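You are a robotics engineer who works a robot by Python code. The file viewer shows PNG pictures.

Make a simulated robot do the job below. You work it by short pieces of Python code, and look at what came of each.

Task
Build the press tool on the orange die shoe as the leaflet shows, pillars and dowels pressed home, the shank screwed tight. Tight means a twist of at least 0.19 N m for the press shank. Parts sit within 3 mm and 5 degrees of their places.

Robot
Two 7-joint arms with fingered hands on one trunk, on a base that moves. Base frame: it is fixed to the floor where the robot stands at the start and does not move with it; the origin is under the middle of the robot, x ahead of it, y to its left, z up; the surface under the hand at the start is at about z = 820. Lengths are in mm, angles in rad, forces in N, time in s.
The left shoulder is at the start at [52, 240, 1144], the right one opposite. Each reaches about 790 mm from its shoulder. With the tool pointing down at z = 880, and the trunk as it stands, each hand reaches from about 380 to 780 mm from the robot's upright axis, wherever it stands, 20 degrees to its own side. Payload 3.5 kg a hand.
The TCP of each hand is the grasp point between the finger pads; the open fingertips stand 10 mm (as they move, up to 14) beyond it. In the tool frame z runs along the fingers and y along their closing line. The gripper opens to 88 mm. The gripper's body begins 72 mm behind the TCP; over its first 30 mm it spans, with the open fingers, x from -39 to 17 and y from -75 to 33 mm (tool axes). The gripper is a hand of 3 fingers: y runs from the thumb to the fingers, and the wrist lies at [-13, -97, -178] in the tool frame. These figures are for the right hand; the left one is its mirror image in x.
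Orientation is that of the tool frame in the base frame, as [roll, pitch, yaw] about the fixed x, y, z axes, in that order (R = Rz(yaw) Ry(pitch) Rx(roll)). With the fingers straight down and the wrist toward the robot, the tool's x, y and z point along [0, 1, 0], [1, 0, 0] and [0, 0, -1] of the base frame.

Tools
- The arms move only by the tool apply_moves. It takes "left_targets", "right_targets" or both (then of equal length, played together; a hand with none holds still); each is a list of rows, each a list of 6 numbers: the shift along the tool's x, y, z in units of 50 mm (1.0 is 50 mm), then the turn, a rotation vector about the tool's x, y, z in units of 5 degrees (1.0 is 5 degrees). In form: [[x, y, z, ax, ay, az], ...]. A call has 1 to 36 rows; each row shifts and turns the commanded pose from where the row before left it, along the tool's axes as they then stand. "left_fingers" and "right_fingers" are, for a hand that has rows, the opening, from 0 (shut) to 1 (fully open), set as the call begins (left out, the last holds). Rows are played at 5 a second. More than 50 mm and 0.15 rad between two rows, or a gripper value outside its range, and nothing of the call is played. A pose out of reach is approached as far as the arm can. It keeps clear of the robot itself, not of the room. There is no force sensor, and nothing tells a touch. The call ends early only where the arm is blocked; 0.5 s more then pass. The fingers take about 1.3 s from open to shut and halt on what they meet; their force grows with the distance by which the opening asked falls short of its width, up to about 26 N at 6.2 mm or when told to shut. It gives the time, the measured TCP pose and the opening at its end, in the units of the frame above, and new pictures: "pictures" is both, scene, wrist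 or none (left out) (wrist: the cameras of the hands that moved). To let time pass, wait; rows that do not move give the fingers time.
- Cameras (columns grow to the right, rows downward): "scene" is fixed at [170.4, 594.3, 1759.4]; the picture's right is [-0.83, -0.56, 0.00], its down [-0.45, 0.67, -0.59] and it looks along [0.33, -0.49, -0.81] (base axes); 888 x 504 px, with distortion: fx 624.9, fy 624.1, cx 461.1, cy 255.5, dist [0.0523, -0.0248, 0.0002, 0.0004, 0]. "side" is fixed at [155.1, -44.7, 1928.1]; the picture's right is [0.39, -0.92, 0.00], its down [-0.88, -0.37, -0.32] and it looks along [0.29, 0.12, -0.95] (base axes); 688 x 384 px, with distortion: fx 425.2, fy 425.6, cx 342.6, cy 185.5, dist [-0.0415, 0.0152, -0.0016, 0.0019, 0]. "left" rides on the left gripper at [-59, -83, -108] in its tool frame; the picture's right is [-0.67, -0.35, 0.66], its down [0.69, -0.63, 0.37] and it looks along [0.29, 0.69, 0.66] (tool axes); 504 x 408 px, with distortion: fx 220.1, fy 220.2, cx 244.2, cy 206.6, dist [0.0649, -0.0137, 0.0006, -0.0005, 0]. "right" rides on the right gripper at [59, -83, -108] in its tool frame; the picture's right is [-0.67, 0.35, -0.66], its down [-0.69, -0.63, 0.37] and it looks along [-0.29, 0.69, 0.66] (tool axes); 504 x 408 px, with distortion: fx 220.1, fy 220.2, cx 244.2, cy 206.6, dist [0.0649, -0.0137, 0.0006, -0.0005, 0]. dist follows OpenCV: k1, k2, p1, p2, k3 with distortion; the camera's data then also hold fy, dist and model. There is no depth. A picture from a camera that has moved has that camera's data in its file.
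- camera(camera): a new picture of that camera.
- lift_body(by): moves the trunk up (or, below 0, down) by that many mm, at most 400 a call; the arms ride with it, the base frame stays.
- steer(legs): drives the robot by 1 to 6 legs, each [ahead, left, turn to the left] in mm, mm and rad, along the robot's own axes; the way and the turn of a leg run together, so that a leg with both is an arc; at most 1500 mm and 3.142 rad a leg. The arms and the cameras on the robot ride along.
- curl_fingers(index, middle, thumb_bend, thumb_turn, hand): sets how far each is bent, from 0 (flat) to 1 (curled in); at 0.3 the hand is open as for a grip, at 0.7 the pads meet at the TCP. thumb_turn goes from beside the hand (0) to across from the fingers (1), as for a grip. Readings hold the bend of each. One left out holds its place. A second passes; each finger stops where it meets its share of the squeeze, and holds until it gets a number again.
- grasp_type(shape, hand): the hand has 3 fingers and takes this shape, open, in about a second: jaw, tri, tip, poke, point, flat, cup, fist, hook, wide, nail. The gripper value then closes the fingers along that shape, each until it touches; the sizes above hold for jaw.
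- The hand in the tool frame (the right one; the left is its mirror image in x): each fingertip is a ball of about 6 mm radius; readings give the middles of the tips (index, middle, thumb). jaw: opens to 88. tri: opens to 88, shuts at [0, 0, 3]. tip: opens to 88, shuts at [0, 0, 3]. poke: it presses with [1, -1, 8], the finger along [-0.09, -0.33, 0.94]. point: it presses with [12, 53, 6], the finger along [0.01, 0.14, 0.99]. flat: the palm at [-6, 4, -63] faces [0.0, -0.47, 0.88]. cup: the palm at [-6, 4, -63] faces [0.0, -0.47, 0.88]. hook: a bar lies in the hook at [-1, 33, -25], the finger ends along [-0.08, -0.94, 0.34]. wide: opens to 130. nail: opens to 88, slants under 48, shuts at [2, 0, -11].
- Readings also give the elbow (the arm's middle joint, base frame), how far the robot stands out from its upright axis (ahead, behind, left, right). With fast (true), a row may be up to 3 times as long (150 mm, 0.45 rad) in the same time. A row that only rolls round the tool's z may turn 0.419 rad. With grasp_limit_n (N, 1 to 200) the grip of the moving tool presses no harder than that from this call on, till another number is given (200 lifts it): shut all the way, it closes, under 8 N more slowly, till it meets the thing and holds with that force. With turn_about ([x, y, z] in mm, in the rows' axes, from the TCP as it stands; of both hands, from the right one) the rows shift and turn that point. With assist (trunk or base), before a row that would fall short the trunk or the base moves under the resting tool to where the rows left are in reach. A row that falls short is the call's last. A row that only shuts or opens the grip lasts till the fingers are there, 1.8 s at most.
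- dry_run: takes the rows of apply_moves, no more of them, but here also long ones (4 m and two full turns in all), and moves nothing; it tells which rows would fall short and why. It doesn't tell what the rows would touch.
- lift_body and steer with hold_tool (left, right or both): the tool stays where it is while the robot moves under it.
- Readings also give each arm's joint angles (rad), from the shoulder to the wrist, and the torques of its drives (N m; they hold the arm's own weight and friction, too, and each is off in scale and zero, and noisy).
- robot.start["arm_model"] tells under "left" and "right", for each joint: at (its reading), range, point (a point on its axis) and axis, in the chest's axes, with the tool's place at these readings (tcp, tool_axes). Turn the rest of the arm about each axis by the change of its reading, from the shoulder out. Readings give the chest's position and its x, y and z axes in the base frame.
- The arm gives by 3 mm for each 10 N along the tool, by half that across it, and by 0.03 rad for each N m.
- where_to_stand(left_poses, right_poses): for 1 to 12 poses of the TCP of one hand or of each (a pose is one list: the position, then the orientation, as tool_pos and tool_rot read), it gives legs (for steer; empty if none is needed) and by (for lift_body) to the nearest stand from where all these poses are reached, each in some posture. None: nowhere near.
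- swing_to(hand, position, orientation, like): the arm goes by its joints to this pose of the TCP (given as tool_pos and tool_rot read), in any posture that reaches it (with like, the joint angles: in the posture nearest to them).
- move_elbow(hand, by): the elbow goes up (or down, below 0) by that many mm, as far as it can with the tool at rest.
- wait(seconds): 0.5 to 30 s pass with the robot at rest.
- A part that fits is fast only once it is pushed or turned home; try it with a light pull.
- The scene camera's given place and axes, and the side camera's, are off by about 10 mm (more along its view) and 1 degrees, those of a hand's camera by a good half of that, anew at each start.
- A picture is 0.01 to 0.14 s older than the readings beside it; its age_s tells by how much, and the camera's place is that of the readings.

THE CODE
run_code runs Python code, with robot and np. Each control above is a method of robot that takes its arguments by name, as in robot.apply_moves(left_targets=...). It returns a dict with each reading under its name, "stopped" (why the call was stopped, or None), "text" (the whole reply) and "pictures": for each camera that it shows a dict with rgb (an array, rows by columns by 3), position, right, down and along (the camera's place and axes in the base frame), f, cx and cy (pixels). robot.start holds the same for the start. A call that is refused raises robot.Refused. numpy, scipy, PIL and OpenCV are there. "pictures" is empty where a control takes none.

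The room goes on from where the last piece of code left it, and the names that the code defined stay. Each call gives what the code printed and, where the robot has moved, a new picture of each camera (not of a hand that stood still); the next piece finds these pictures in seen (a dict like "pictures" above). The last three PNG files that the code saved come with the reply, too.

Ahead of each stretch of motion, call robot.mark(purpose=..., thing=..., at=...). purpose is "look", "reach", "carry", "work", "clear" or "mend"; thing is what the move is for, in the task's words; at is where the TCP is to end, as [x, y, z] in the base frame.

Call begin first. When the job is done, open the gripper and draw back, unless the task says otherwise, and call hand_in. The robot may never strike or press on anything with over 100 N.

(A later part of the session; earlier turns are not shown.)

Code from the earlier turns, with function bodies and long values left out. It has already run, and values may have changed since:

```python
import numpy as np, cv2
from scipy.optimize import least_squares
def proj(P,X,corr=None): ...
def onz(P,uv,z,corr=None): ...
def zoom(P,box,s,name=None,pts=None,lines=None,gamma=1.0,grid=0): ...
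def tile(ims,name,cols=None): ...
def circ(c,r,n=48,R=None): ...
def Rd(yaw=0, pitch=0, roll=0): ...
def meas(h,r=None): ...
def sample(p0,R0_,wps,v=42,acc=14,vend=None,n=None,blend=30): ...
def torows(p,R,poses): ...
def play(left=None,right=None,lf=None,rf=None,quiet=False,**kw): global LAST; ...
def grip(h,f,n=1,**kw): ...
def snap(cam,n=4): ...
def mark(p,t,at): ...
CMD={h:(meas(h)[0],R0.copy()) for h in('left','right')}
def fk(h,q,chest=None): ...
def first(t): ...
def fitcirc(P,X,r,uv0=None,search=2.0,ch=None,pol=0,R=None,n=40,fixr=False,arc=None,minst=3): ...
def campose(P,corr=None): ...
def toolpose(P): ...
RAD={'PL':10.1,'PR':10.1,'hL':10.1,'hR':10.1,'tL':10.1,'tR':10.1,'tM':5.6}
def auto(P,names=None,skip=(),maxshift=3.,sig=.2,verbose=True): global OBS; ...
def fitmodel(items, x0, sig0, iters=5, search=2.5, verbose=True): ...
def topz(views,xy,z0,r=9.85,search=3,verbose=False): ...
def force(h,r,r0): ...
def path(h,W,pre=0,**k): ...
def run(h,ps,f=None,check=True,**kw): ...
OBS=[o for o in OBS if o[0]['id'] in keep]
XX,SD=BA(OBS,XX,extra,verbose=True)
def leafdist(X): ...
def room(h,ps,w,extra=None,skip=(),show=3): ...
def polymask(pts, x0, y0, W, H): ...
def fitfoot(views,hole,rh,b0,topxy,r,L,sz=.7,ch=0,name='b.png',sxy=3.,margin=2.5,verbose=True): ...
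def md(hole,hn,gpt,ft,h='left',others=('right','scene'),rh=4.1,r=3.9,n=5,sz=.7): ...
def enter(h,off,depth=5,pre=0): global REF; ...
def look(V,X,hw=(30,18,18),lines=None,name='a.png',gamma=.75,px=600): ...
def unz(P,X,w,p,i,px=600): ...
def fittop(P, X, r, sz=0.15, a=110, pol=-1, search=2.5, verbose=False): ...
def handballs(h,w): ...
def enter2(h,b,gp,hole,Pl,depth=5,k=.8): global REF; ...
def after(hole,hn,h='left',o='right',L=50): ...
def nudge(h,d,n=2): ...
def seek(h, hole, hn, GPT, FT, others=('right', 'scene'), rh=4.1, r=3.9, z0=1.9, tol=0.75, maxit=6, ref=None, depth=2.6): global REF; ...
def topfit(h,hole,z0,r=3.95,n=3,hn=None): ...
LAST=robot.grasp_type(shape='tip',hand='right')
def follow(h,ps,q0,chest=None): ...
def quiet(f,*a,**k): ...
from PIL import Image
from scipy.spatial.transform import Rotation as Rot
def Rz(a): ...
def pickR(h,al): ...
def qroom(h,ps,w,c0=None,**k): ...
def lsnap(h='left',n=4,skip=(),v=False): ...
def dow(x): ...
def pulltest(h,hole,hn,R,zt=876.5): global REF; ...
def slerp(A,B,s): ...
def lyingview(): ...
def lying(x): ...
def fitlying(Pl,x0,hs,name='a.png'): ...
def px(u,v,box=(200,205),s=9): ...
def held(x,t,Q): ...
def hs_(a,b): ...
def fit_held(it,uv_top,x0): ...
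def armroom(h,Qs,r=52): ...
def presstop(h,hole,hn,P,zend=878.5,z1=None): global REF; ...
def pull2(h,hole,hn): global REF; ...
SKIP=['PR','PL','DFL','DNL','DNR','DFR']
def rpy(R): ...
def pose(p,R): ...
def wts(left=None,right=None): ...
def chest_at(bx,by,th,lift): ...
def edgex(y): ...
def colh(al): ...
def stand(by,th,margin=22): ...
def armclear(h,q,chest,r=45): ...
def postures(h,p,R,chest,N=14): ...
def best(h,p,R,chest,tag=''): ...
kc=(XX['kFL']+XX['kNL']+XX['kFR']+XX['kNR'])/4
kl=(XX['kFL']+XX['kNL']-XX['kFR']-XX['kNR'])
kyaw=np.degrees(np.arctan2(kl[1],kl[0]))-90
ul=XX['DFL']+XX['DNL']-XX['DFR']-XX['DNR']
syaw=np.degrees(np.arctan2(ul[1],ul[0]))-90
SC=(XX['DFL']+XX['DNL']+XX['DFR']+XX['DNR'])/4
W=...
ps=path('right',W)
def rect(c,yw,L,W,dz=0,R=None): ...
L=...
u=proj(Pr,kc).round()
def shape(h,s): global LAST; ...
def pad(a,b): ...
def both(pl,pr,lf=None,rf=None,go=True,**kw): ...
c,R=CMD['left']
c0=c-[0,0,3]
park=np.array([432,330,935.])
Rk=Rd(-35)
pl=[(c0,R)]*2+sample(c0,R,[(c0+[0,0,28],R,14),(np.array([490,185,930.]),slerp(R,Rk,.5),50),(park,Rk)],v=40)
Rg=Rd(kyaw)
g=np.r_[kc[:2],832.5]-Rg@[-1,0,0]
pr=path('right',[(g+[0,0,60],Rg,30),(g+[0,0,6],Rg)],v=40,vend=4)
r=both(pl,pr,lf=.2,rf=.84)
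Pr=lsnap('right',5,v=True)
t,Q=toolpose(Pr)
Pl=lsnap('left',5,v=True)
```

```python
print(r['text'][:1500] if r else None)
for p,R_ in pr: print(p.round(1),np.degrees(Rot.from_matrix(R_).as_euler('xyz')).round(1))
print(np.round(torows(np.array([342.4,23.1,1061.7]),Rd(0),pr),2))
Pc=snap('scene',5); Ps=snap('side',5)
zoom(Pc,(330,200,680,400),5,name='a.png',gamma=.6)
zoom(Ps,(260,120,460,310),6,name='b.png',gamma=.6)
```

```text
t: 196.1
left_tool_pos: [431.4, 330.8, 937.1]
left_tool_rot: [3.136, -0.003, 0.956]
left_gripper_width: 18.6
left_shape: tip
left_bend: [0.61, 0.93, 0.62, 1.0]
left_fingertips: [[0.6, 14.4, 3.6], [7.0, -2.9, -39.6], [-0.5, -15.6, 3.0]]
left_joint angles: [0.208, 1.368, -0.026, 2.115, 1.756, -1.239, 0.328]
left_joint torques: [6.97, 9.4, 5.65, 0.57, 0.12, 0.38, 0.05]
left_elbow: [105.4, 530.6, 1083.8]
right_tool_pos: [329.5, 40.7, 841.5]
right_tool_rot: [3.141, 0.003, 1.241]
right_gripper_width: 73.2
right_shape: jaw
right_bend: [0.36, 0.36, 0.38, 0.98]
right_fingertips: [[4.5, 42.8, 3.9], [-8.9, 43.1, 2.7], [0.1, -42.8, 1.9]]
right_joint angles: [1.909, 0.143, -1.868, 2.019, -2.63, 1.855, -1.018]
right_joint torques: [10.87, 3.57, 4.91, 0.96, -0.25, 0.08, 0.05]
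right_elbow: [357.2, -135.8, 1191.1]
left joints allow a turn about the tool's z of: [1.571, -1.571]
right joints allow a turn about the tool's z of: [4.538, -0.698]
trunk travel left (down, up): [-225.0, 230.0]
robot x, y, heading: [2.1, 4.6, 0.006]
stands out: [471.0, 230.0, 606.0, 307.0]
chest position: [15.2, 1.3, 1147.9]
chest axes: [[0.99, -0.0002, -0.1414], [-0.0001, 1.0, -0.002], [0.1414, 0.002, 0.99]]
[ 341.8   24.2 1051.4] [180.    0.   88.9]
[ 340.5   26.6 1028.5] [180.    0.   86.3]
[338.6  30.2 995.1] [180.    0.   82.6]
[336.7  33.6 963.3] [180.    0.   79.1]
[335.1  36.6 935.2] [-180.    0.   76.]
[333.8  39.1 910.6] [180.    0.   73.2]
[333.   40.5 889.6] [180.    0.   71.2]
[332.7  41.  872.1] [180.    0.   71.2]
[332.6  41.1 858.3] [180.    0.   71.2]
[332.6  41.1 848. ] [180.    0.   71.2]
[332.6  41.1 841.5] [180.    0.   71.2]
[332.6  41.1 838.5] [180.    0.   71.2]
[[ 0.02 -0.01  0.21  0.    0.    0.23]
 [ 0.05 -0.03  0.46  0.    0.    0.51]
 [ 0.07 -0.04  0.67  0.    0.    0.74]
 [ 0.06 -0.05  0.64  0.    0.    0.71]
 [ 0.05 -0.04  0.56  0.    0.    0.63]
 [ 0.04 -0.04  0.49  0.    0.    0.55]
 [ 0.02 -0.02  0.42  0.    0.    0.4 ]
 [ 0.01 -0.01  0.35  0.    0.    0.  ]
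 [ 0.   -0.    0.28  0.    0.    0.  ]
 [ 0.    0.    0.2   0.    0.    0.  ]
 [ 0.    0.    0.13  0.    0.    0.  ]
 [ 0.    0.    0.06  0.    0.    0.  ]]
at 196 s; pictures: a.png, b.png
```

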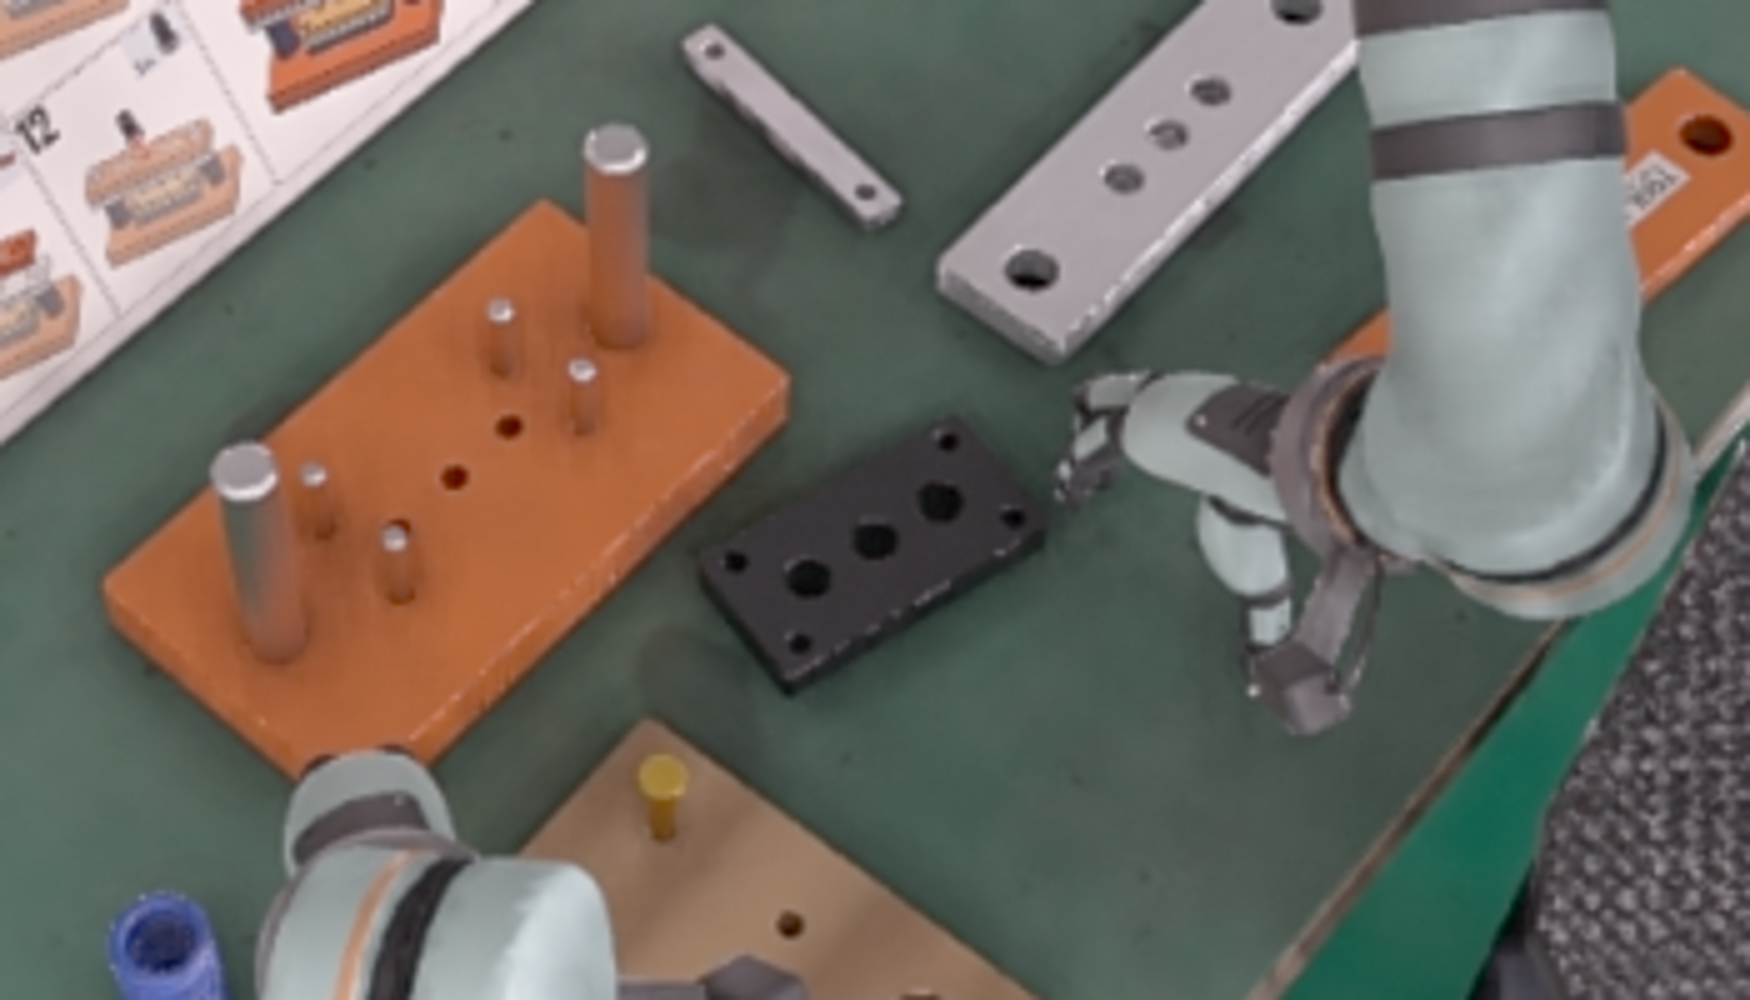

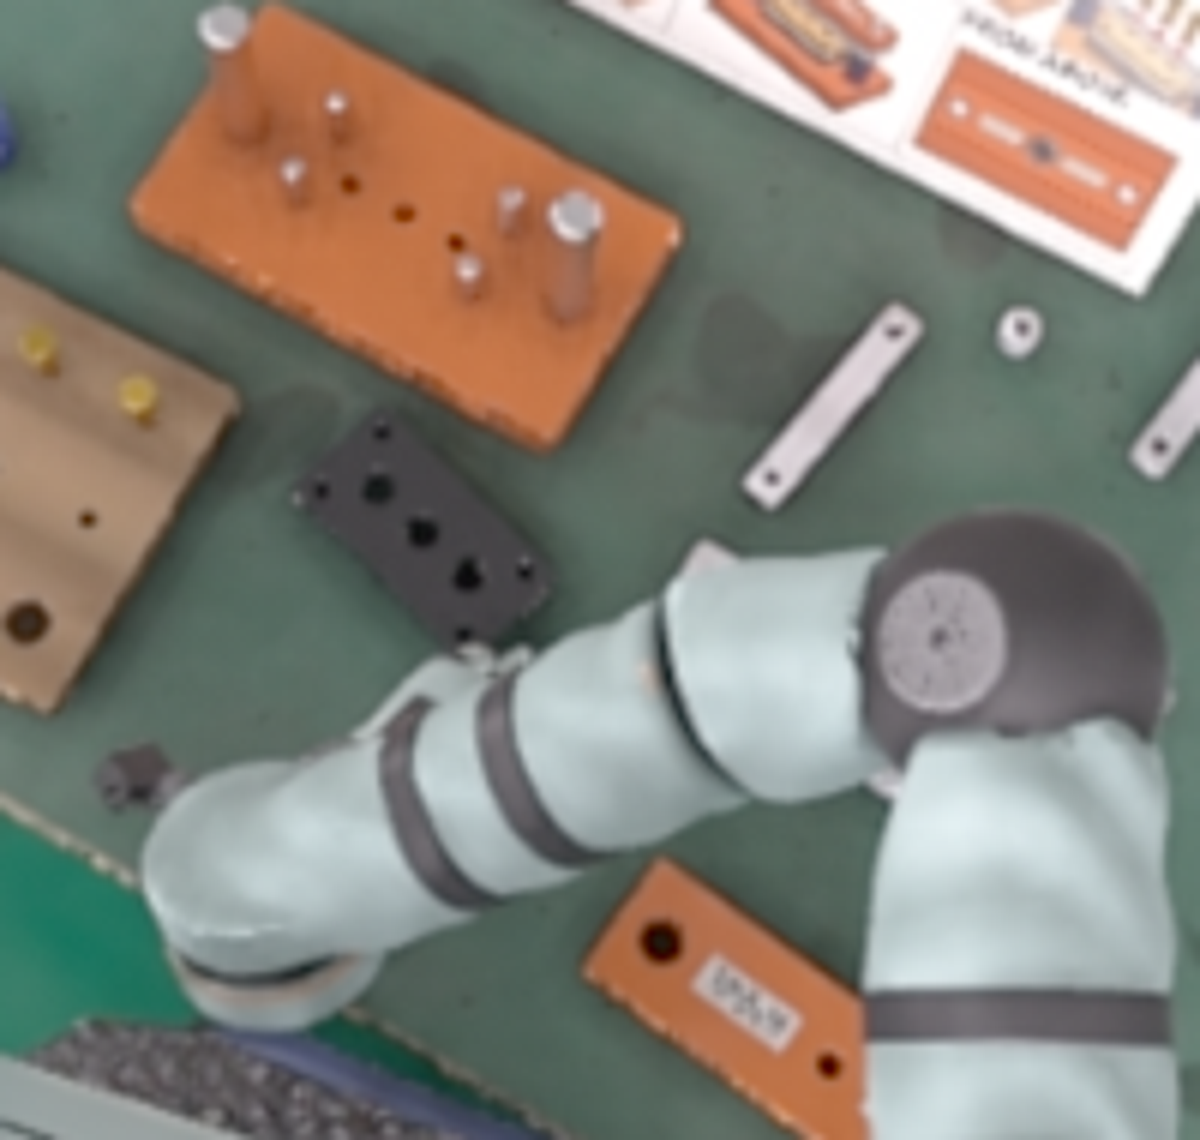

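```python
PARTS={'k':dict(holes={'kFL':(19,45,4.1),'kNL':(-19,45,4.1),'kFR':(19,-45,4.1),'kNR':(-19,-45,4.1),'k1':(0,28,8.2),'k2':(0,0,8.2),'k3':(0,-28,8.2)},L=108,W=56,T=15.5)}
def pframe(x):
    # x: centre of the top face, yaw (deg), tilts about base x, y (deg)
    return np.array(x[:3],float),Rot.from_rotvec(np.radians([x[4],x[5],0])).as_matrix()@Rz(x[3])
def pholes(part,x):
    c,R=pframe(x); return {k:(c+R@[a,b,0],r) for k,(a,b,r) in PARTS[part]['holes'].items()},R
def poutline(P,part,x):
    c,R=pframe(x); D=PARTS[part]; H,_=pholes(part,x); L=[proj(P,circ(X,r,R=R)) for X,r in H.values()]
    for dz in(0,-D['T']): L.append(proj(P,c+rect(np.array([0,0,dz]),0,D['L'],D['W'])@R.T))
    return L
def fitpart(part,views,x0,sig=(5,5,.3,5,.2,.2),skip={},search=2.5,minst=1.5,pol=1,verbose=True,rms=.35):
    x0=np.array(x0,float); x=x0.copy()
    for it in range(3):
        H,R=pholes(part,x); ob=[]
        for P in views:
            Hh,Ww=P['f32'].shape[:2]
            for k,(X,r) in H.items():
                if k in skip.get(P['name'],()): continue
                C=proj(P,circ(X,r,R=R)); u=proj(P,X); rr=np.linalg.norm(C-u,axis=1)
                if C.min()<3 or C[:,0].max()>Ww-4 or C[:,1].max()>Hh-4 or rr.min()<1.1: continue
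                F=fitcirc(P,X,r,pol=pol,minst=minst,search=min(search,max(1.5,rr.min())),R=R)
                if F is None or F['n']<30 or F['rms']>rms or abs(F['r']/r-1)>.22: continue
                ob.append((P,k,F['uv'],max(.15,F['rms']*1.2),F['r']))
        if not ob: print('no holes found'); return x
        def f(x):
            H,R=pholes(part,x); return np.concatenate([(proj(P,H[k][0])-uv)/s for P,k,uv,s,_ in ob]+[(x-x0)/np.array(sig)])
        S=least_squares(f,x,loss='soft_l1'); x=S.x
    if verbose:
        sd=np.sqrt(np.diag(np.linalg.pinv(S.jac.T@S.jac))); print(part,'pose',x.round(2),'sd',sd.round(2)); H,R=pholes(part,x)
        for P in views:
            o=[a for a in ob if a[0] is P]
            if o: print('   ',P['name'],[a[1] for a in o],'rms px %.2f'%np.sqrt(np.mean([(proj(P,H[a[1]][0])-a[2])**2 for a in o])),'r',[round(a[4],1) for a in o])
    return x
A=onz(Pc,px(808,578,(330,200),5),835.5); B=onz(Pc,px(940,501,(330,200),5),835.5); print(A,B)
for k in list(RAD):
    if k[0]=='k': RAD.pop(k)
xk=fitpart('k',[Pr,Pl,Pc,Ps],[*(A+B)/2,np.degrees(np.arctan2(*(A-B)[[1,0]]))-90,0,0])
look([Pr,Pl,Pc],xk[:3],hw=(75,70,42),lines=lambda P:poutline(P,'k',xk),gamma=.5)
for P,P00 in ((Pc,S_scene),(Ps,S_side)):
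    auto(P,skip=SKIP)
    print({o[1]:(o[2]-proj(P,XX[o[1]])).round(1).tolist() for o in OBS if o[0] is P})
d=np.abs(Pc['f32']-S_scene['f32']).max(-1); Image.fromarray((d*3).clip(0,255).astype(np.uint8)).resize((1776,1008)).save('b.png')
```

```text
[431.59258419 108.84240373 835.5       ] [409.87684941  57.10579774 835.5       ]
k pose [420.39  83.01 835.28 -22.96  -0.07   0.  ] sd [0.08 0.08 0.09 0.11 0.13 0.16]
    right ['kFL', 'kNL', 'kFR', 'kNR', 'k1', 'k2', 'k3'] rms px 0.16 r [np.float64(4.2), np.float64(4.4), np.float64(4.2), np.float64(4.3), np.float64(8.1), np.float64(8.2), np.float64(8.1)]
    left ['kFL', 'kNL', 'kFR', 'kNR', 'k1', 'k2', 'k3'] rms px 0.17 r [np.float64(3.8), np.float64(3.8), np.float64(4.0), np.float64(4.0), np.float64(7.7), np.float64(8.0), np.float64(7.8)]
    scene ['kFL', 'kNL', 'kFR', 'kNR', 'k1', 'k2', 'k3'] rms px 0.15 r [np.float64(4.0), np.float64(3.7), np.float64(3.5), np.float64(3.9), np.float64(7.6), np.float64(7.9), np.float64(8.1)]
    side ['kNR', 'k1', 'k2'] rms px 0.30 r [np.float64(3.5), np.float64(6.9), np.float64(6.7)]
scene 240 ['hL', 'hR', 'tR', 'SL', 'SM', 'SR', 'r1F', 'r1N', 'r2F', 'r2N', 'y1', 'y2', 'y3', 'yFL', 'yFR', 'yNL', 'yNR', 'h1', 'h2', 'h3']
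{'hL': [0.0, 0.0], 'hR': [0.0, -0.1], 'tR': [0.0, -0.0], 'SL': [-0.1, -0.1], 'SM': [0.1, -0.1], 'SR': [-0.2, -0.1], 'r1F': [-0.1, 0.1], 'r1N': [-0.4, -0.2], 'r2F': [-0.0, -0.1], 'r2N': [-0.0, -0.1], 'y1': [0.0, 0.0], 'y2': [0.1, 0.0], 'y3': [-0.1, -0.1], 'yFL': [-0.0, -0.1], 'yFR': [-0.1, -0.0], 'yNL': [-0.2, -0.1], 'yNR': [-0.0, 0.1], 'h1': [-0.1, 0.0], 'h2': [0.0, 0.1], 'h3': [-0.1, 0.0]}
side 241 ['tL', 'tM', 'SL', 'SM', 'r1F', 'r2N', 'y1', 'y2', 'y3', 'yFL', 'yFR', 'yNL', 'yNR']
{'tL': [0.1, 0.1], 'tM': [-0.1, 0.1], 'SL': [-0.1, -0.1], 'SM': [0.1, -0.1], 'r1F': [0.1, 0.0], 'r2N': [-0.1, -0.0], 'y1': [0.1, -0.0], 'y2': [0.2, 0.0], 'y3': [0.1, -0.0], 'yFL': [0.1, 0.0], 'yFR': [0.1, -0.1], 'yNL': [-0.0, 0.2], 'yNR': [0.1, 0.0]}
at 196 s; pictures: a.png, b.png
```

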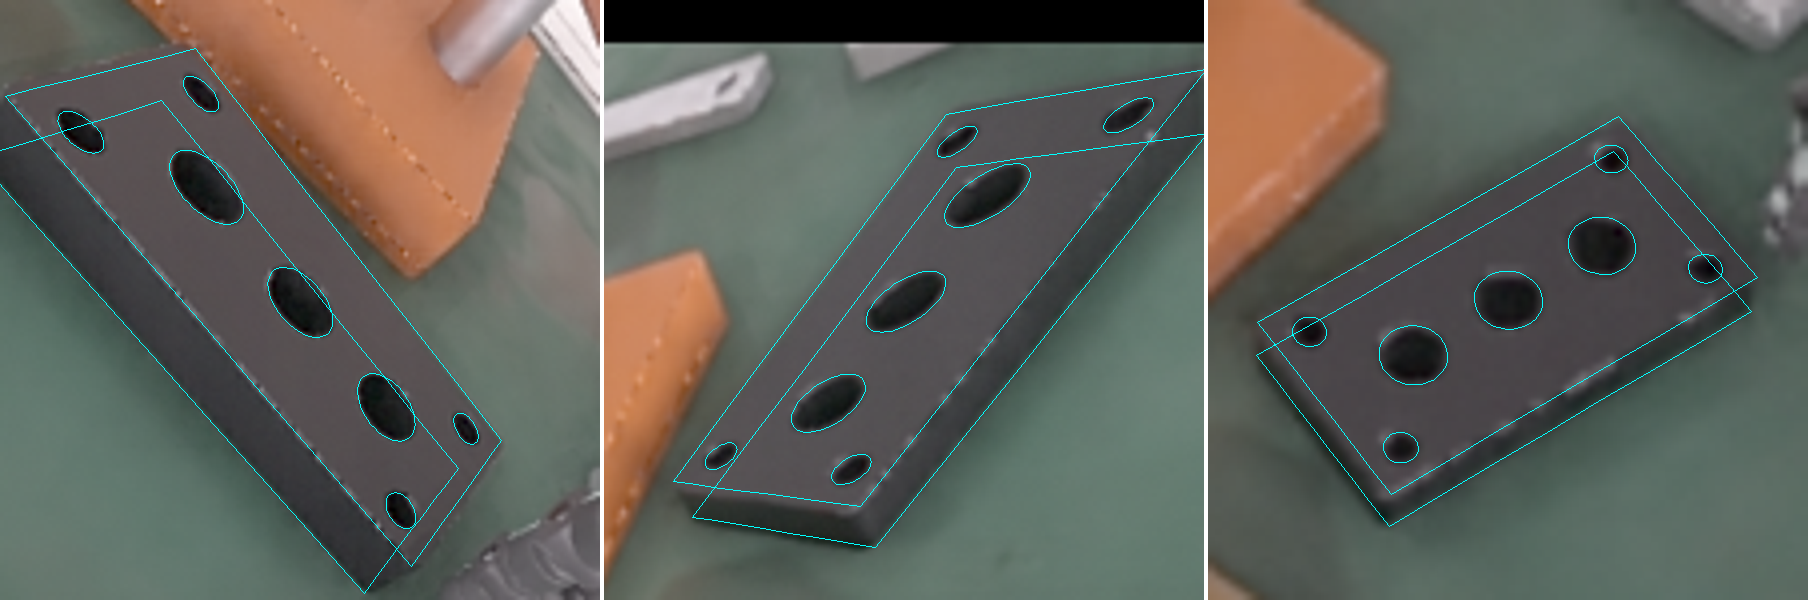

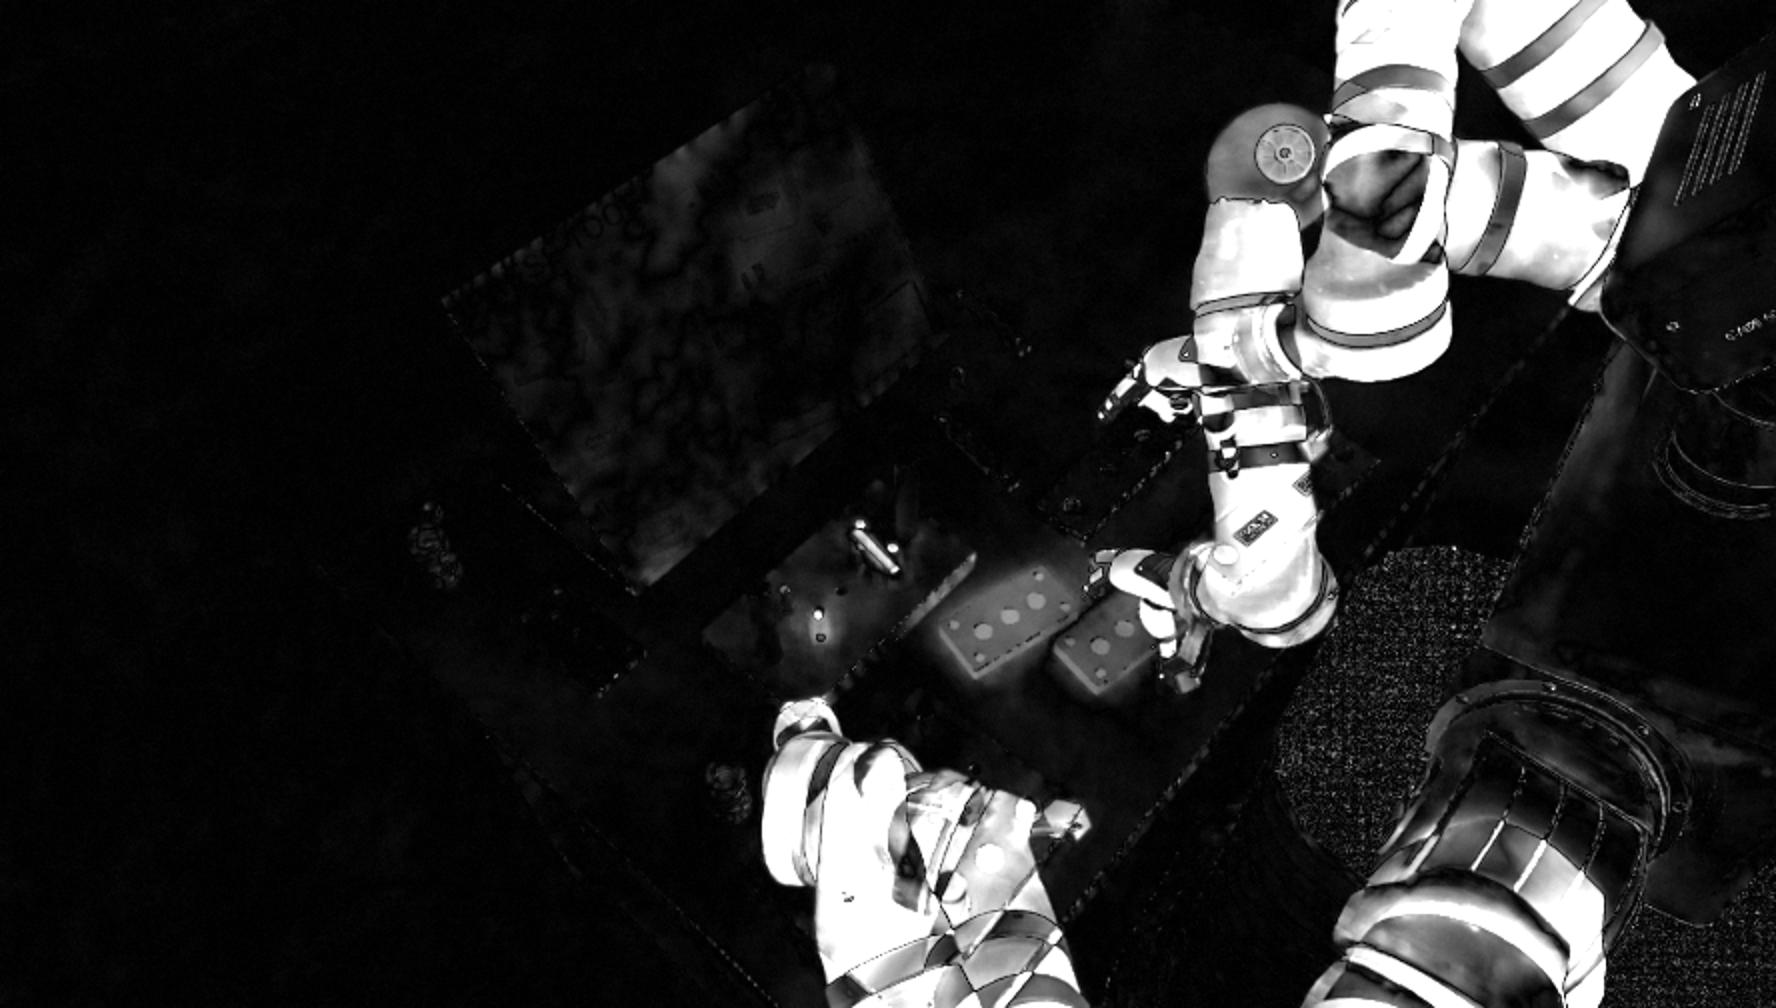

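```python
c,R=CMD['right']; t,Q=toolpose(Pr); Rg=Rd(xk[3]); g=np.r_[xk[:2],832.5]-Rg@[-1,0,0]
pr=path('right',[(c+[4,2,18],R,10),(g+[-6,-3,25],Rg,12),(g+[0,0,14],Rg)],v=26,vend=4)
print(len(pr)); room('right',pr,72); print(follow('right',pr+[(g,Rg)],LAST['right_joint angles'])[-1].round(2))
mark('reach','die plate',g)
run('right',pr,.82)
Pr=lsnap('right',5,v=True); t,Q=toolpose(Pr); Pl=lsnap('left',4)
xk=fitpart('k',[Pr,Pl],xk,sig=(3,3,.2,3,.1,.1)); print('plate centre in tool',(Q.T@(xk[:3]-t)).round(2),'yaw err',np.degrees(Rot.from_matrix(Q@Rd(xk[3]).T).as_rotvec()).round(2))
```

```text
9
room [('pilR', 51.8), ('DNR', 53.7), ('pu1', 82.6)]
[ 1.85  0.1  -1.84  1.59 -2.53  1.72 -1.25]
right t 198.3 pos [419.9  84.3 848.7] meas-cmd [-0.9  0.4  2.2] rot err deg [0.22 0.07 0.05] w 72.4 tips [[4.4, 41.0, 4.9], [-9.5, 41.5, 3.1], [0.1, -42.8, 1.9]]
   q [1.885, 0.129, -1.822, 1.639, -2.517, 1.733, -1.255] tau [11.92, 4.15, 5.24, 0.17, -0.37, 0.05, 0.08] elb [359.6, -132.7, 1184.1] chest [15.5, 1.3, 1148.0]
right 242 ['SL', 'SM', 'SR', 'h1', 'h2']
refit right 242 5 [0.45 0.3  0.06] [-0.02  0.05 -0.03] rms px 0.07
k pose [420.04  83.1  835.33 -22.98  -0.12  -0.  ] sd [0.11 0.19 0.18 0.12 0.1  0.1 ]
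    right ['kFL', 'k1', 'k2'] rms px 0.13 r [np.float64(4.2), np.float64(8.0), np.float64(7.9)]
    left ['kFL', 'kNL', 'kFR', 'k1', 'k2', 'k3'] rms px 0.15 r [np.float64(3.8), np.float64(3.9), np.float64(4.2), np.float64(7.7), np.float64(7.8), np.float64(7.5)]
plate centre in tool [-0.16  0.67 13.44] yaw err [0.17 0.07 0.07]
at 198 s; pictures: scene, right, side
```

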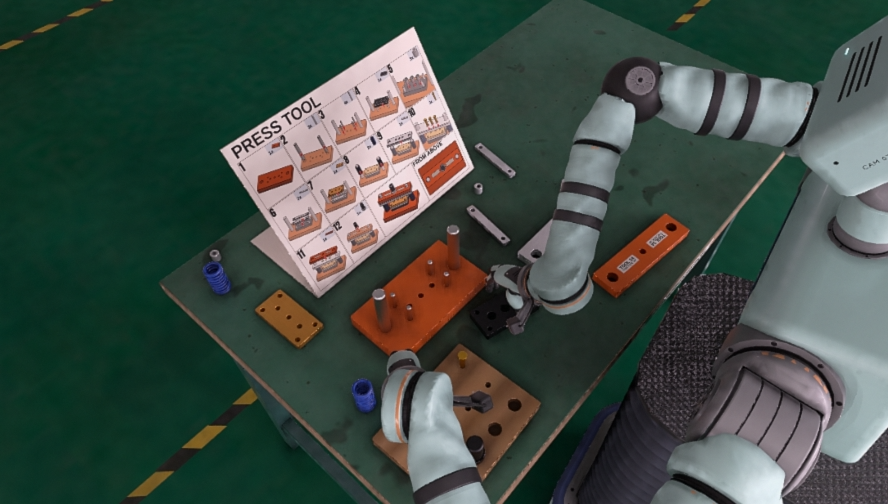

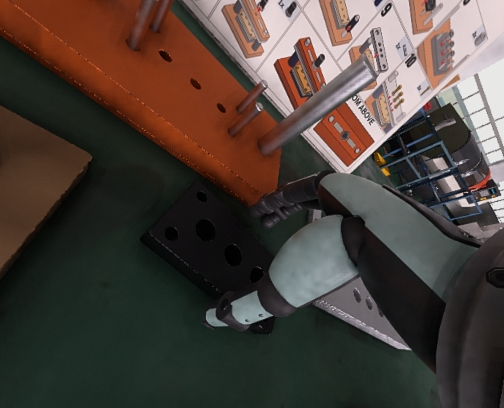

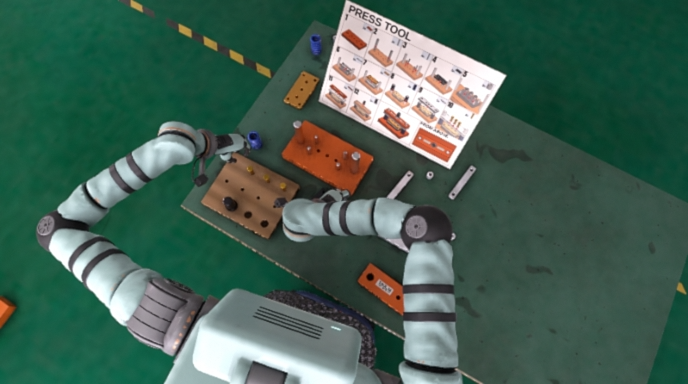

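```python
c,R=CMD['right']; REF=LAST
d=Q@[.6,.6,0]*[1,1,0]+[0,0,832.6-t[2]]
play(right=[(c+d*s,R) for s in (.25,.6,.88,1)],quiet=True); print(force('right',LAST,REF),meas('right')[0])
REF=LAST
grip('right',0,6,grasp_limit_n=20); print(force('right',LAST,REF))
Pr=lsnap('right',5,v=True); t,Q=toolpose(Pr); Pl=lsnap('left',4); Pc=snap('scene')
xk=fitpart('k',[Pr,Pl],xk,sig=(3,3,.3,3,.3,.3)); print('plate centre in tool',(Q.T@(xk[:3]-t)).round(2),'yaw err',np.degrees(Rot.from_matrix(Q@Rd(xk[3]).T).as_rotvec()).round(2))
look([Pr,Pl],xk[:3],hw=(100,70),lines=lambda P:poutline(P,'k',xk),gamma=.5,px=900)
```

```text
[-0.1 -0.3  0.7] [420.3  81.7 831.5]
right t 201.3 pos [420.   81.6 831.6] meas-cmd [-1.6 -2.6  1.3] rot err deg [0.22 0.07 0.11] w 47.4 tips [[5.3, 32.2, 3.4], [-8.8, 31.4, 2.4], [1.2, -30.4, 2.6]]
   q [1.854, 0.11, -1.848, 1.614, -2.534, 1.712, -1.237] tau [12.47, 3.68, 5.15, -0.44, -0.53, -0.01, 0.11] elb [354.7, -130.9, 1172.3] chest [15.2, 1.3, 1148.0]
[-0.8 -0.2 -0.6]
right 244 ['SL', 'SM', 'SR']
refit right 244 3 [-0.62  0.43 -0.23] [-0.02 -0.04 -0.03] rms px 0.11
k pose [420.02  83.28 835.49 -22.91  -0.04   0.05] sd [0.15 0.26 0.24 0.16 0.22 0.25]
    right ['kFL', 'k2'] rms px 0.11 r [np.float64(4.1), np.float64(8.1)]
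    left ['kFL', 'kNL', 'kNR', 'k1', 'k2', 'k3'] rms px 0.12 r [np.float64(3.8), np.float64(4.1), np.float64(3.9), np.float64(7.7), np.float64(7.9), np.float64(7.8)]
plate centre in tool [ 0.66 -0.13 -3.86] yaw err [0.27 0.07 0.06]
at 201 s; pictures: scene, right, side, a.png
```

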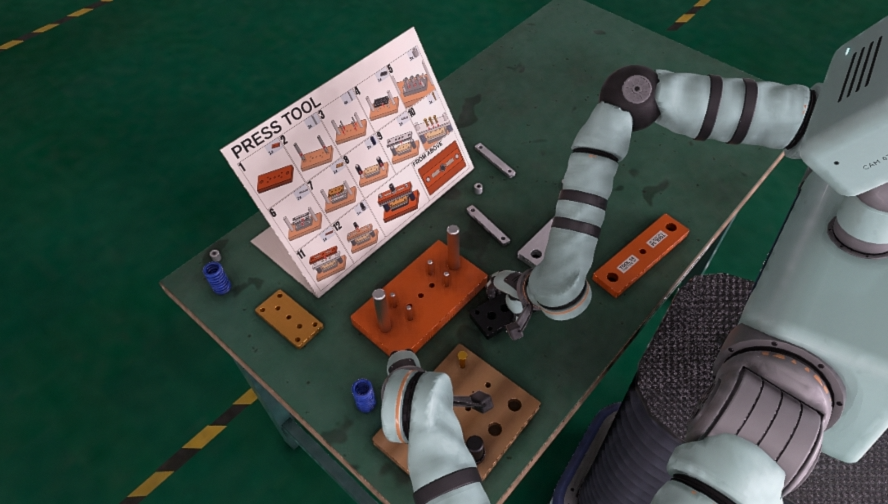

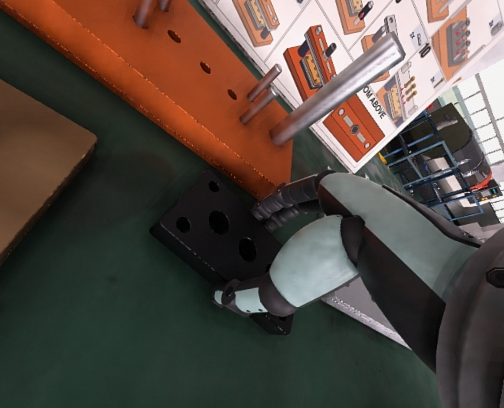

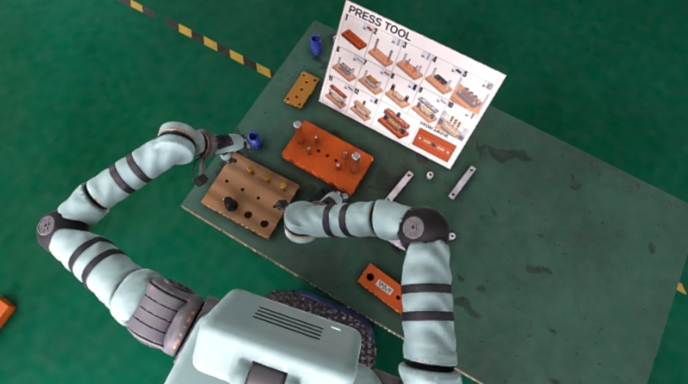

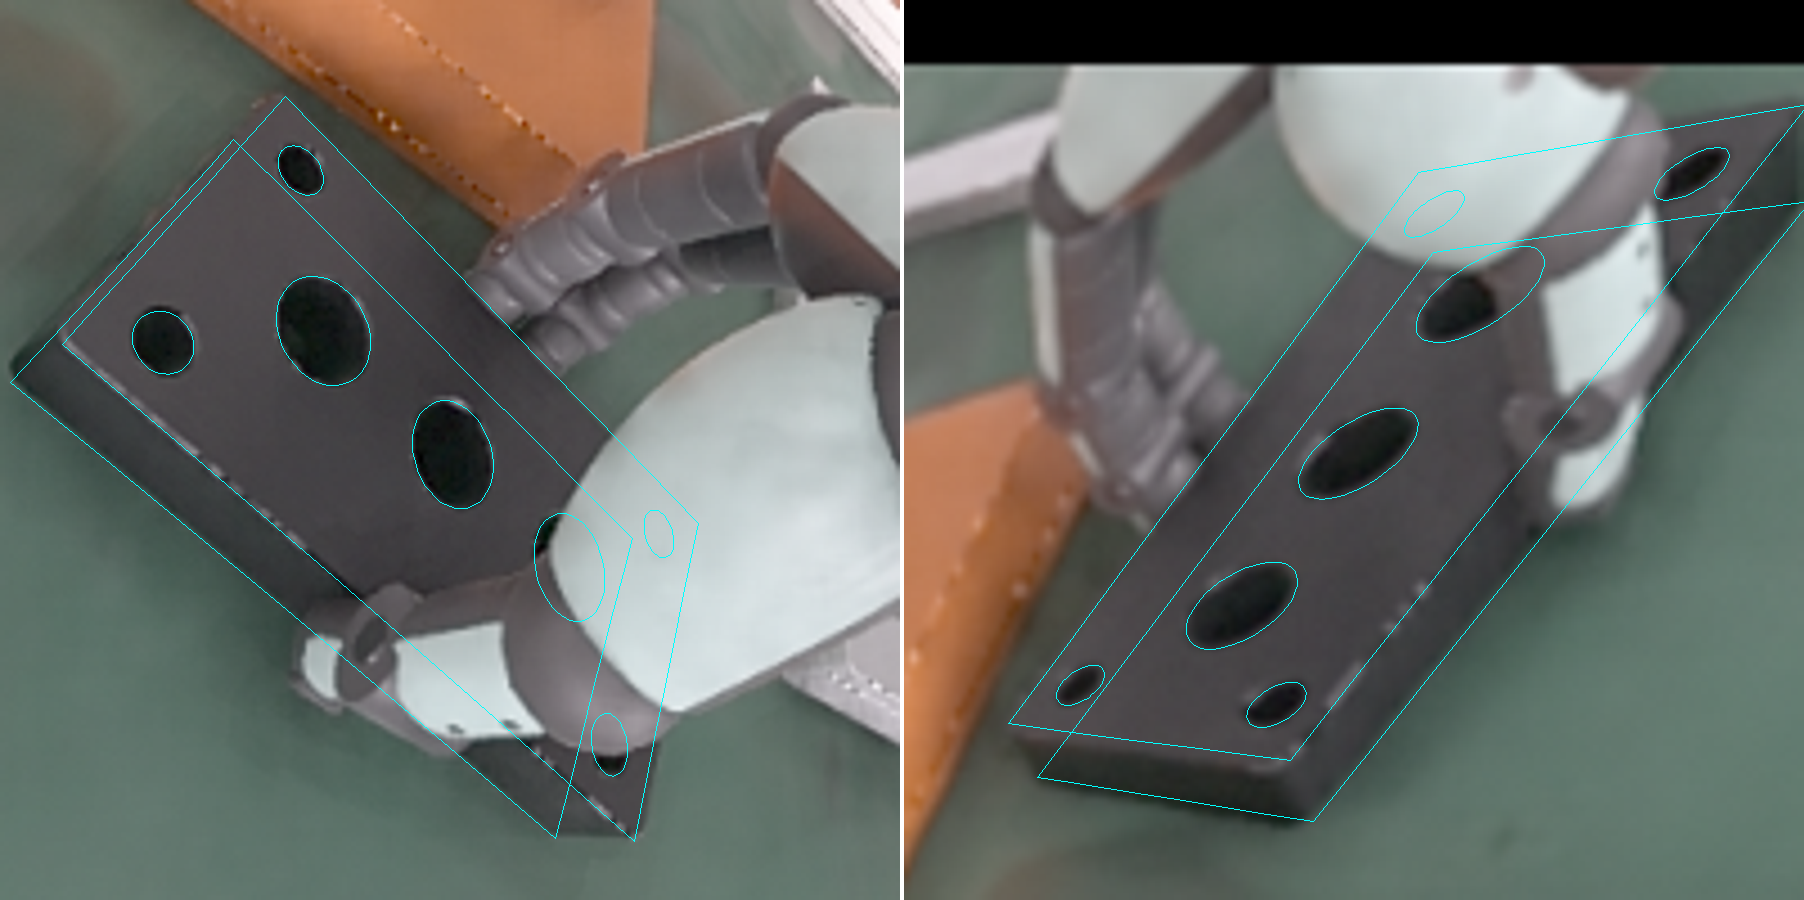

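```python
def inhand(P,x):
    t,Q=toolpose(P); c,R=pframe(x); return Q.T@(c-t),Q.T@R
def partballs(part,IH,r=1.):
    D=PARTS[part]; X=np.r_[rect(np.zeros(3),0,D['L'],D['W']),rect(np.array([0,0,-D['T']]),0,D['L'],D['W'])]
    X=np.r_[X,(X[1:]+X[:-1])/2]; return np.c_[IH[0]+X@IH[1].T,np.full(len(X),r)]
def toolfor(IH,c,yw):
    R=Rz(yw)@IH[1].T; return np.array(c,float)-R@IH[0],R
def xof(P,IH):
    t,Q=toolpose(P); R=Q@IH[1]; yw=np.degrees(np.arctan2(R[1,0]-R[0,1],R[0,0]+R[1,1])); tl=np.degrees(Rot.from_matrix(R@Rz(-yw)).as_rotvec()); return np.r_[t+Q@IH[0],yw,tl[:2]]
U=Rz(syaw)[:,1]; Vv=Rz(syaw)[:,0]
PARTS['k']['L']=110
IH=inhand(Pr,xk); c,R=CMD['right']
p1,R1=toolfor(IH,np.r_[SC[:2],881+5+15.5],syaw); bias=np.array([1.,.5,-1.])
W=[(c+[0,2,30],R,15),(p1-Vv*75-U*8+[0,0,6],slerp(R,R1,.8),30),(p1-Vv*12+[0,0,5]+bias,R1,6),(p1+bias,R1)]
pr=[(c+[0,0,z],R) for z in (2,6)]+sample(c+[0,0,6],R,W,v=26,vend=3)
print(len(pr)); room('right',pr,56,extra=partballs('k',IH),show=6)
mark('carry','die plate',p1)
R0_=LAST; run('right',pr); print('weight',force('right',LAST,R0_)); REF=LAST
RAD.update({'DNL':4.,'DFL':4.})
Pr=lsnap('right',5,v=True); Pl=lsnap('left',5,v=True); Pc=snap('scene',5)
x0=xof(Pr,IH); print('expected',x0.round(2))
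xk=fitpart('k',[Pr,Pl,Pc],x0,sig=(2,2,2,2,2,2),skip={'right':['k3','kFR','kNR']})
look([Pr,Pl,Pc],xk[:3],hw=(100,60,45),lines=lambda P:poutline(P,'k',xk),gamma=.5)
```

```text
15
room [('DNR', 4.9), ('DFR', 5.1), ('DNL', 5.1), ('DFL', 5.3), ('pilR', 16.7), ('pilL', 18.4)]
right t 205.5 pos [550.1 144.8 898.7] meas-cmd [-2.7 -2.3  2.1] rot err deg [-0.32  0.12 -0.22] w 46.9 tips [[5.3, 32.2, 3.4], [-8.8, 31.4, 2.4], [1.2, -30.4, 2.6]]
   q [1.871, 0.04, -1.719, 1.035, -2.353, 1.421, -1.85] tau [17.8, 6.04, 5.88, -1.72, -1.03, -0.27, 0.13] elb [349.5, -113.1, 1171.8] chest [15.5, 2.2, 1149.1]
weight [ 0.6  0.7 -9.2]
right 247 ['r1N', 'y1', 'y2', 'y3', 'yFL', 'yFR', 'yNL', 'yNR']
refit right 247 8 [-0.28  0.19  0.14] [-0.   -0.04 -0.02] rms px 0.11
left 248 ['SL', 'SM', 'SR', 'r1N']
refit left 248 4 [-0.1  -0.24  0.02] [ 0.02 -0.03 -0.01] rms px 0.10
expected [550.06 145.99 902.25  -8.17  -0.29   0.13]
k pose [551.04 146.33 900.51  -7.88  -1.8   -0.52] sd [0.26 0.21 0.25 0.23 0.41 0.65]
    right ['kFL', 'kNL'] rms px 0.18 r [np.float64(4.3), np.float64(4.2)]
    left ['kNL', 'kNR', 'k1', 'k2'] rms px 0.17 r [np.float64(3.9), np.float64(3.8), np.float64(7.5), np.float64(7.8)]
    scene ['kFL', 'kNL', 'k1'] rms px 0.30 r [np.float64(3.6), np.float64(3.5), np.float64(7.0)]
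at 205 s; pictures: scene, right, side, a.png
```

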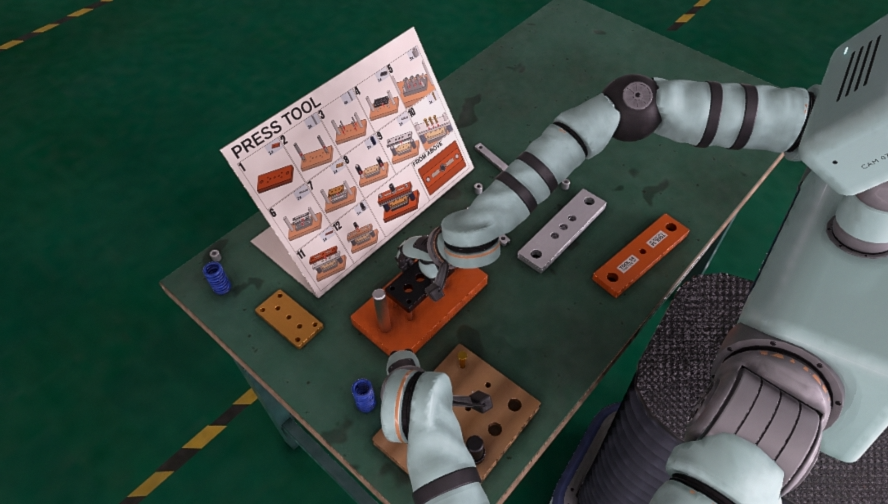

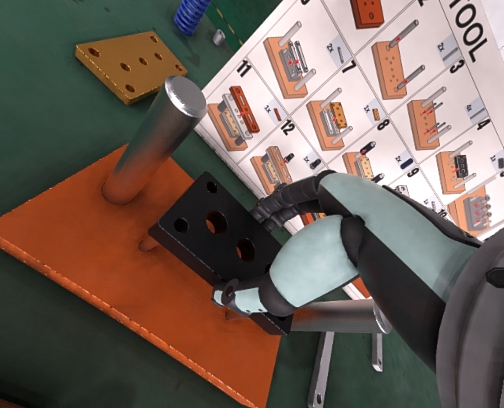

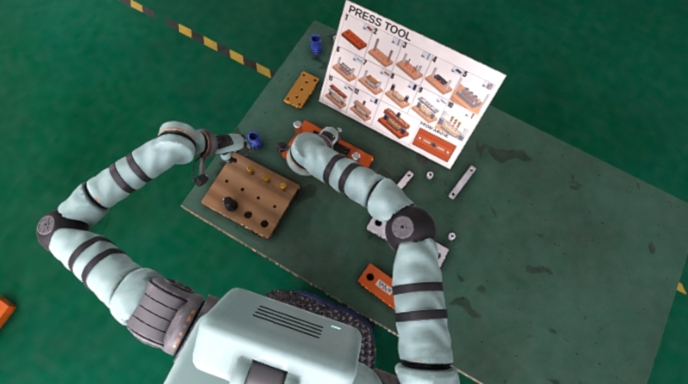

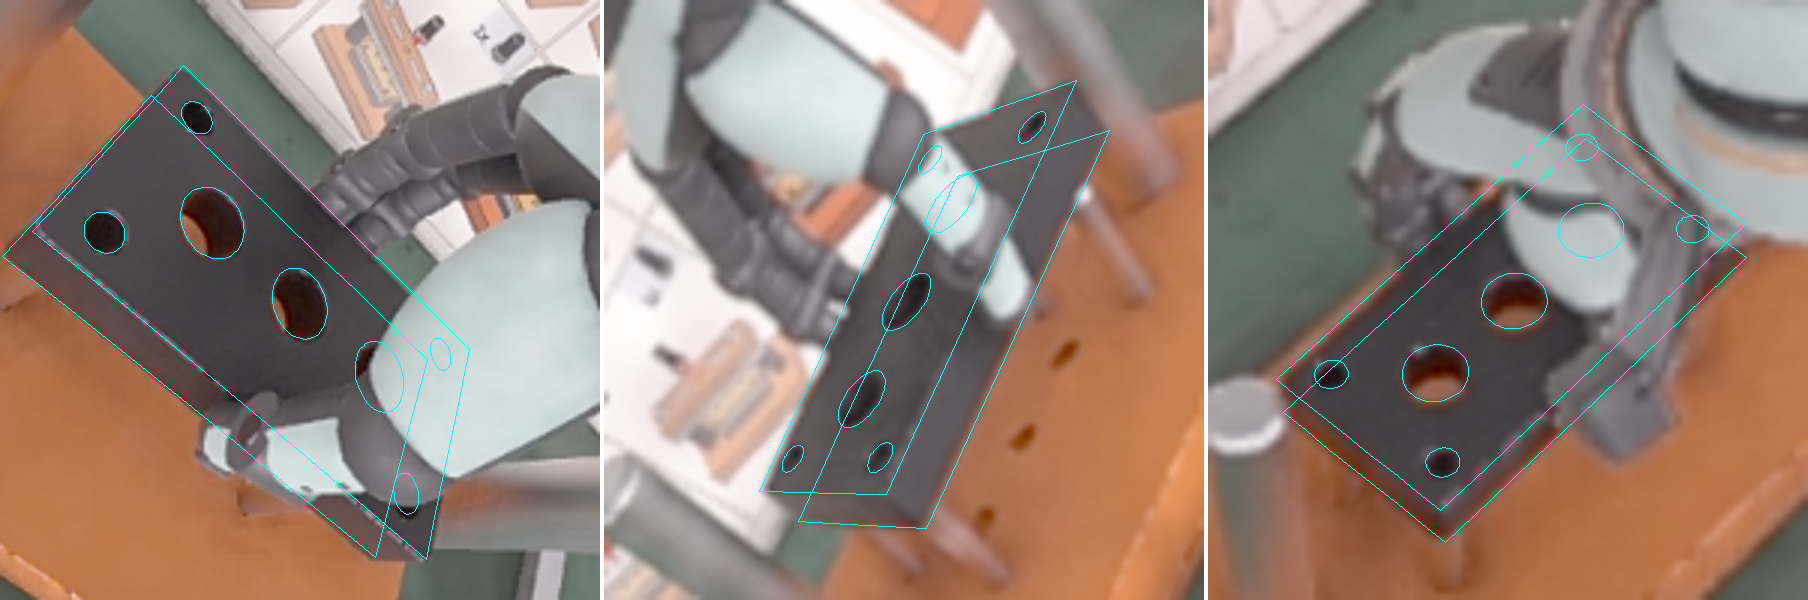

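```python
def occluders(infl=1.5):
    out=[]
    for h in('left','right'):
        tp=LAST[h+'_fingertips']; w=tp[0][1]-tp[2][1]-12; B=handballs(h,max(w,0)); p,R=meas(h); out.append(np.c_[p+B[:,:3]@R.T,B[:,3]+infl])
        q=LAST[h+'_joint angles']; _,_,pts,_=fk(h,q); wr=p+R@[13 if h=='left' else -13,-97,-178]
        out.append(np.c_[pts[3]+np.linspace(0,1,9)[:,None]*(wr-pts[3]),np.full(9,46.)]); out.append(np.c_[pts[1]+np.linspace(0,1,8)[:,None]*(pts[3]-pts[1]),np.full(8,55.)])
    for n in('PL','PR'): out.append(np.c_[XX[n]+np.arange(10,100,6.)[:,None]*[0,0,1],np.full(15,11.)])
    return np.concatenate(out)
def visible(P,X,B):
    o=campose(P)[0]; B=B[np.linalg.norm(B[:,:3]-o,axis=1)>B[:,3]+6]; D=X-o; L=np.linalg.norm(D,axis=1); D=D/L[:,None]
    s=(B[:,:3]-o)@D.T; d2=((B[:,:3]-o)**2).sum(1)[:,None]-s**2
    hit=(d2<B[:,3:4]**2)&(s>0)&(s<L[None]-2); uv=proj(P,X); H,W=P['f32'].shape[:2]
    return ~hit.any(0)&(uv[:,0]>4)&(uv[:,0]<W-5)&(uv[:,1]>4)&(uv[:,1]<H-5)&((X-o)@campose(P)[1][:,2]>30)
def rimfit(part,views,x0,sig=(2,2,2,2,2,2),ch=2,minst=1.2,holes=None,name='a.png',hw=(100,60,45,30),pol=1,search=2.,verbose=True,dr=0.,gamma=.5):
    D=PARTS[part]; B=occluders(); items=[]
    for P in views:
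        loc=[];nr=[];idx=[]
        for i,(k,(a,b,r)) in enumerate(D['holes'].items()):
            if holes and k not in holes: continue
            c,R=pframe(x0); C=proj(P,circ(c+R@[a,b,0],r,R=R)); rr=np.linalg.norm(C-C.mean(0),axis=1)
            if rr.min()<1.3: continue
            n=int(np.clip(rr.mean()*4,10,40)); an=np.arange(n)*2*np.pi/n; e=np.c_[np.cos(an),np.sin(an),0*an]; l=np.array([a,b,0])+(r+dr)*e
            v=visible(P,c+l@R.T,B)
            if v.mean()<.999: continue
            loc.append(l[v]); nr.append(e[v])
        if not loc: continue
        loc=np.concatenate(loc); nr=np.concatenate(nr)
        def fn(P,x,loc=loc,nr=nr):
            c,R=pframe(x); X=c+loc@R.T; E=nr@R.T; uv=proj(P,X); T=proj(P,X+.1*np.cross(R[:,2],E))-uv; N=np.stack([T[:,1],-T[:,0]],-1); N/=np.linalg.norm(N,axis=1,keepdims=True)
            return uv,N*np.sign(((proj(P,X+E*.1)-uv)*N).sum(1))[:,None]
        items.append((P,fn,dict(ch=ch,pol=pol,minst=minst,search=search,sig=.5)))
    x,E=fitmodel(items,x0,sig,verbose=verbose)
    if name:
        ims=[]
        for P,w in zip(views,hw):
            u=proj(P,x[:3]).round(); e=[e for p,e in E if p is P]
            ims.append(zoom(P,(u[0]-w,u[1]-w,u[0]+w,u[1]+w),300/w,lines=poutline(P,part,x),pts=e[0] if e and len(e[0]) else None,gamma=gamma))
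        tile(ims,name)
    return x
for k in('DNL','DFL'): RAD.pop(k,None)
x=rimfit('k',[Pr,Pl,Pc],xk)
x_=rimfit('k',[Pr],xk,name=None); x_=rimfit('k',[Pr,Pl],xk,name=None)
```

```text
Traceback (most recent call last):
  File "code147", line 41, in <module>
    x=rimfit('k',[Pr,Pl,Pc],xk)
  File "code147", line 32, in rimfit
    x,E=fitmodel(items,x0,sig,verbose=verbose)
        ~~~~~~~~^^^^^^^^^^^^^^^^^^^^^^^^^^^^^^
  File "code18", line 33, in fitmodel
    uv,N=fn(P,x); off,st=edges(P,uv,N,o.get('search',search) if it<2 else 1.3,o.get('ch'),o.get('pol',0)); m=st>o.get('minst',4)
                         ~~~~~^^^^^^^^^^^^^^^^^^^^^^^^^^^^^^^^^^^^^^^^^^^^^^^^^^^^^^^^^^^^^^^^^^^^^^^^^^^
ValueError: matmul: Input operand 1 does not have enough dimensions (has 0, gufunc core with signature (n?,k),(k,m?)->(n?,m?) requires 1)
at 205 s; pictures: none, as the robot has not moved
```

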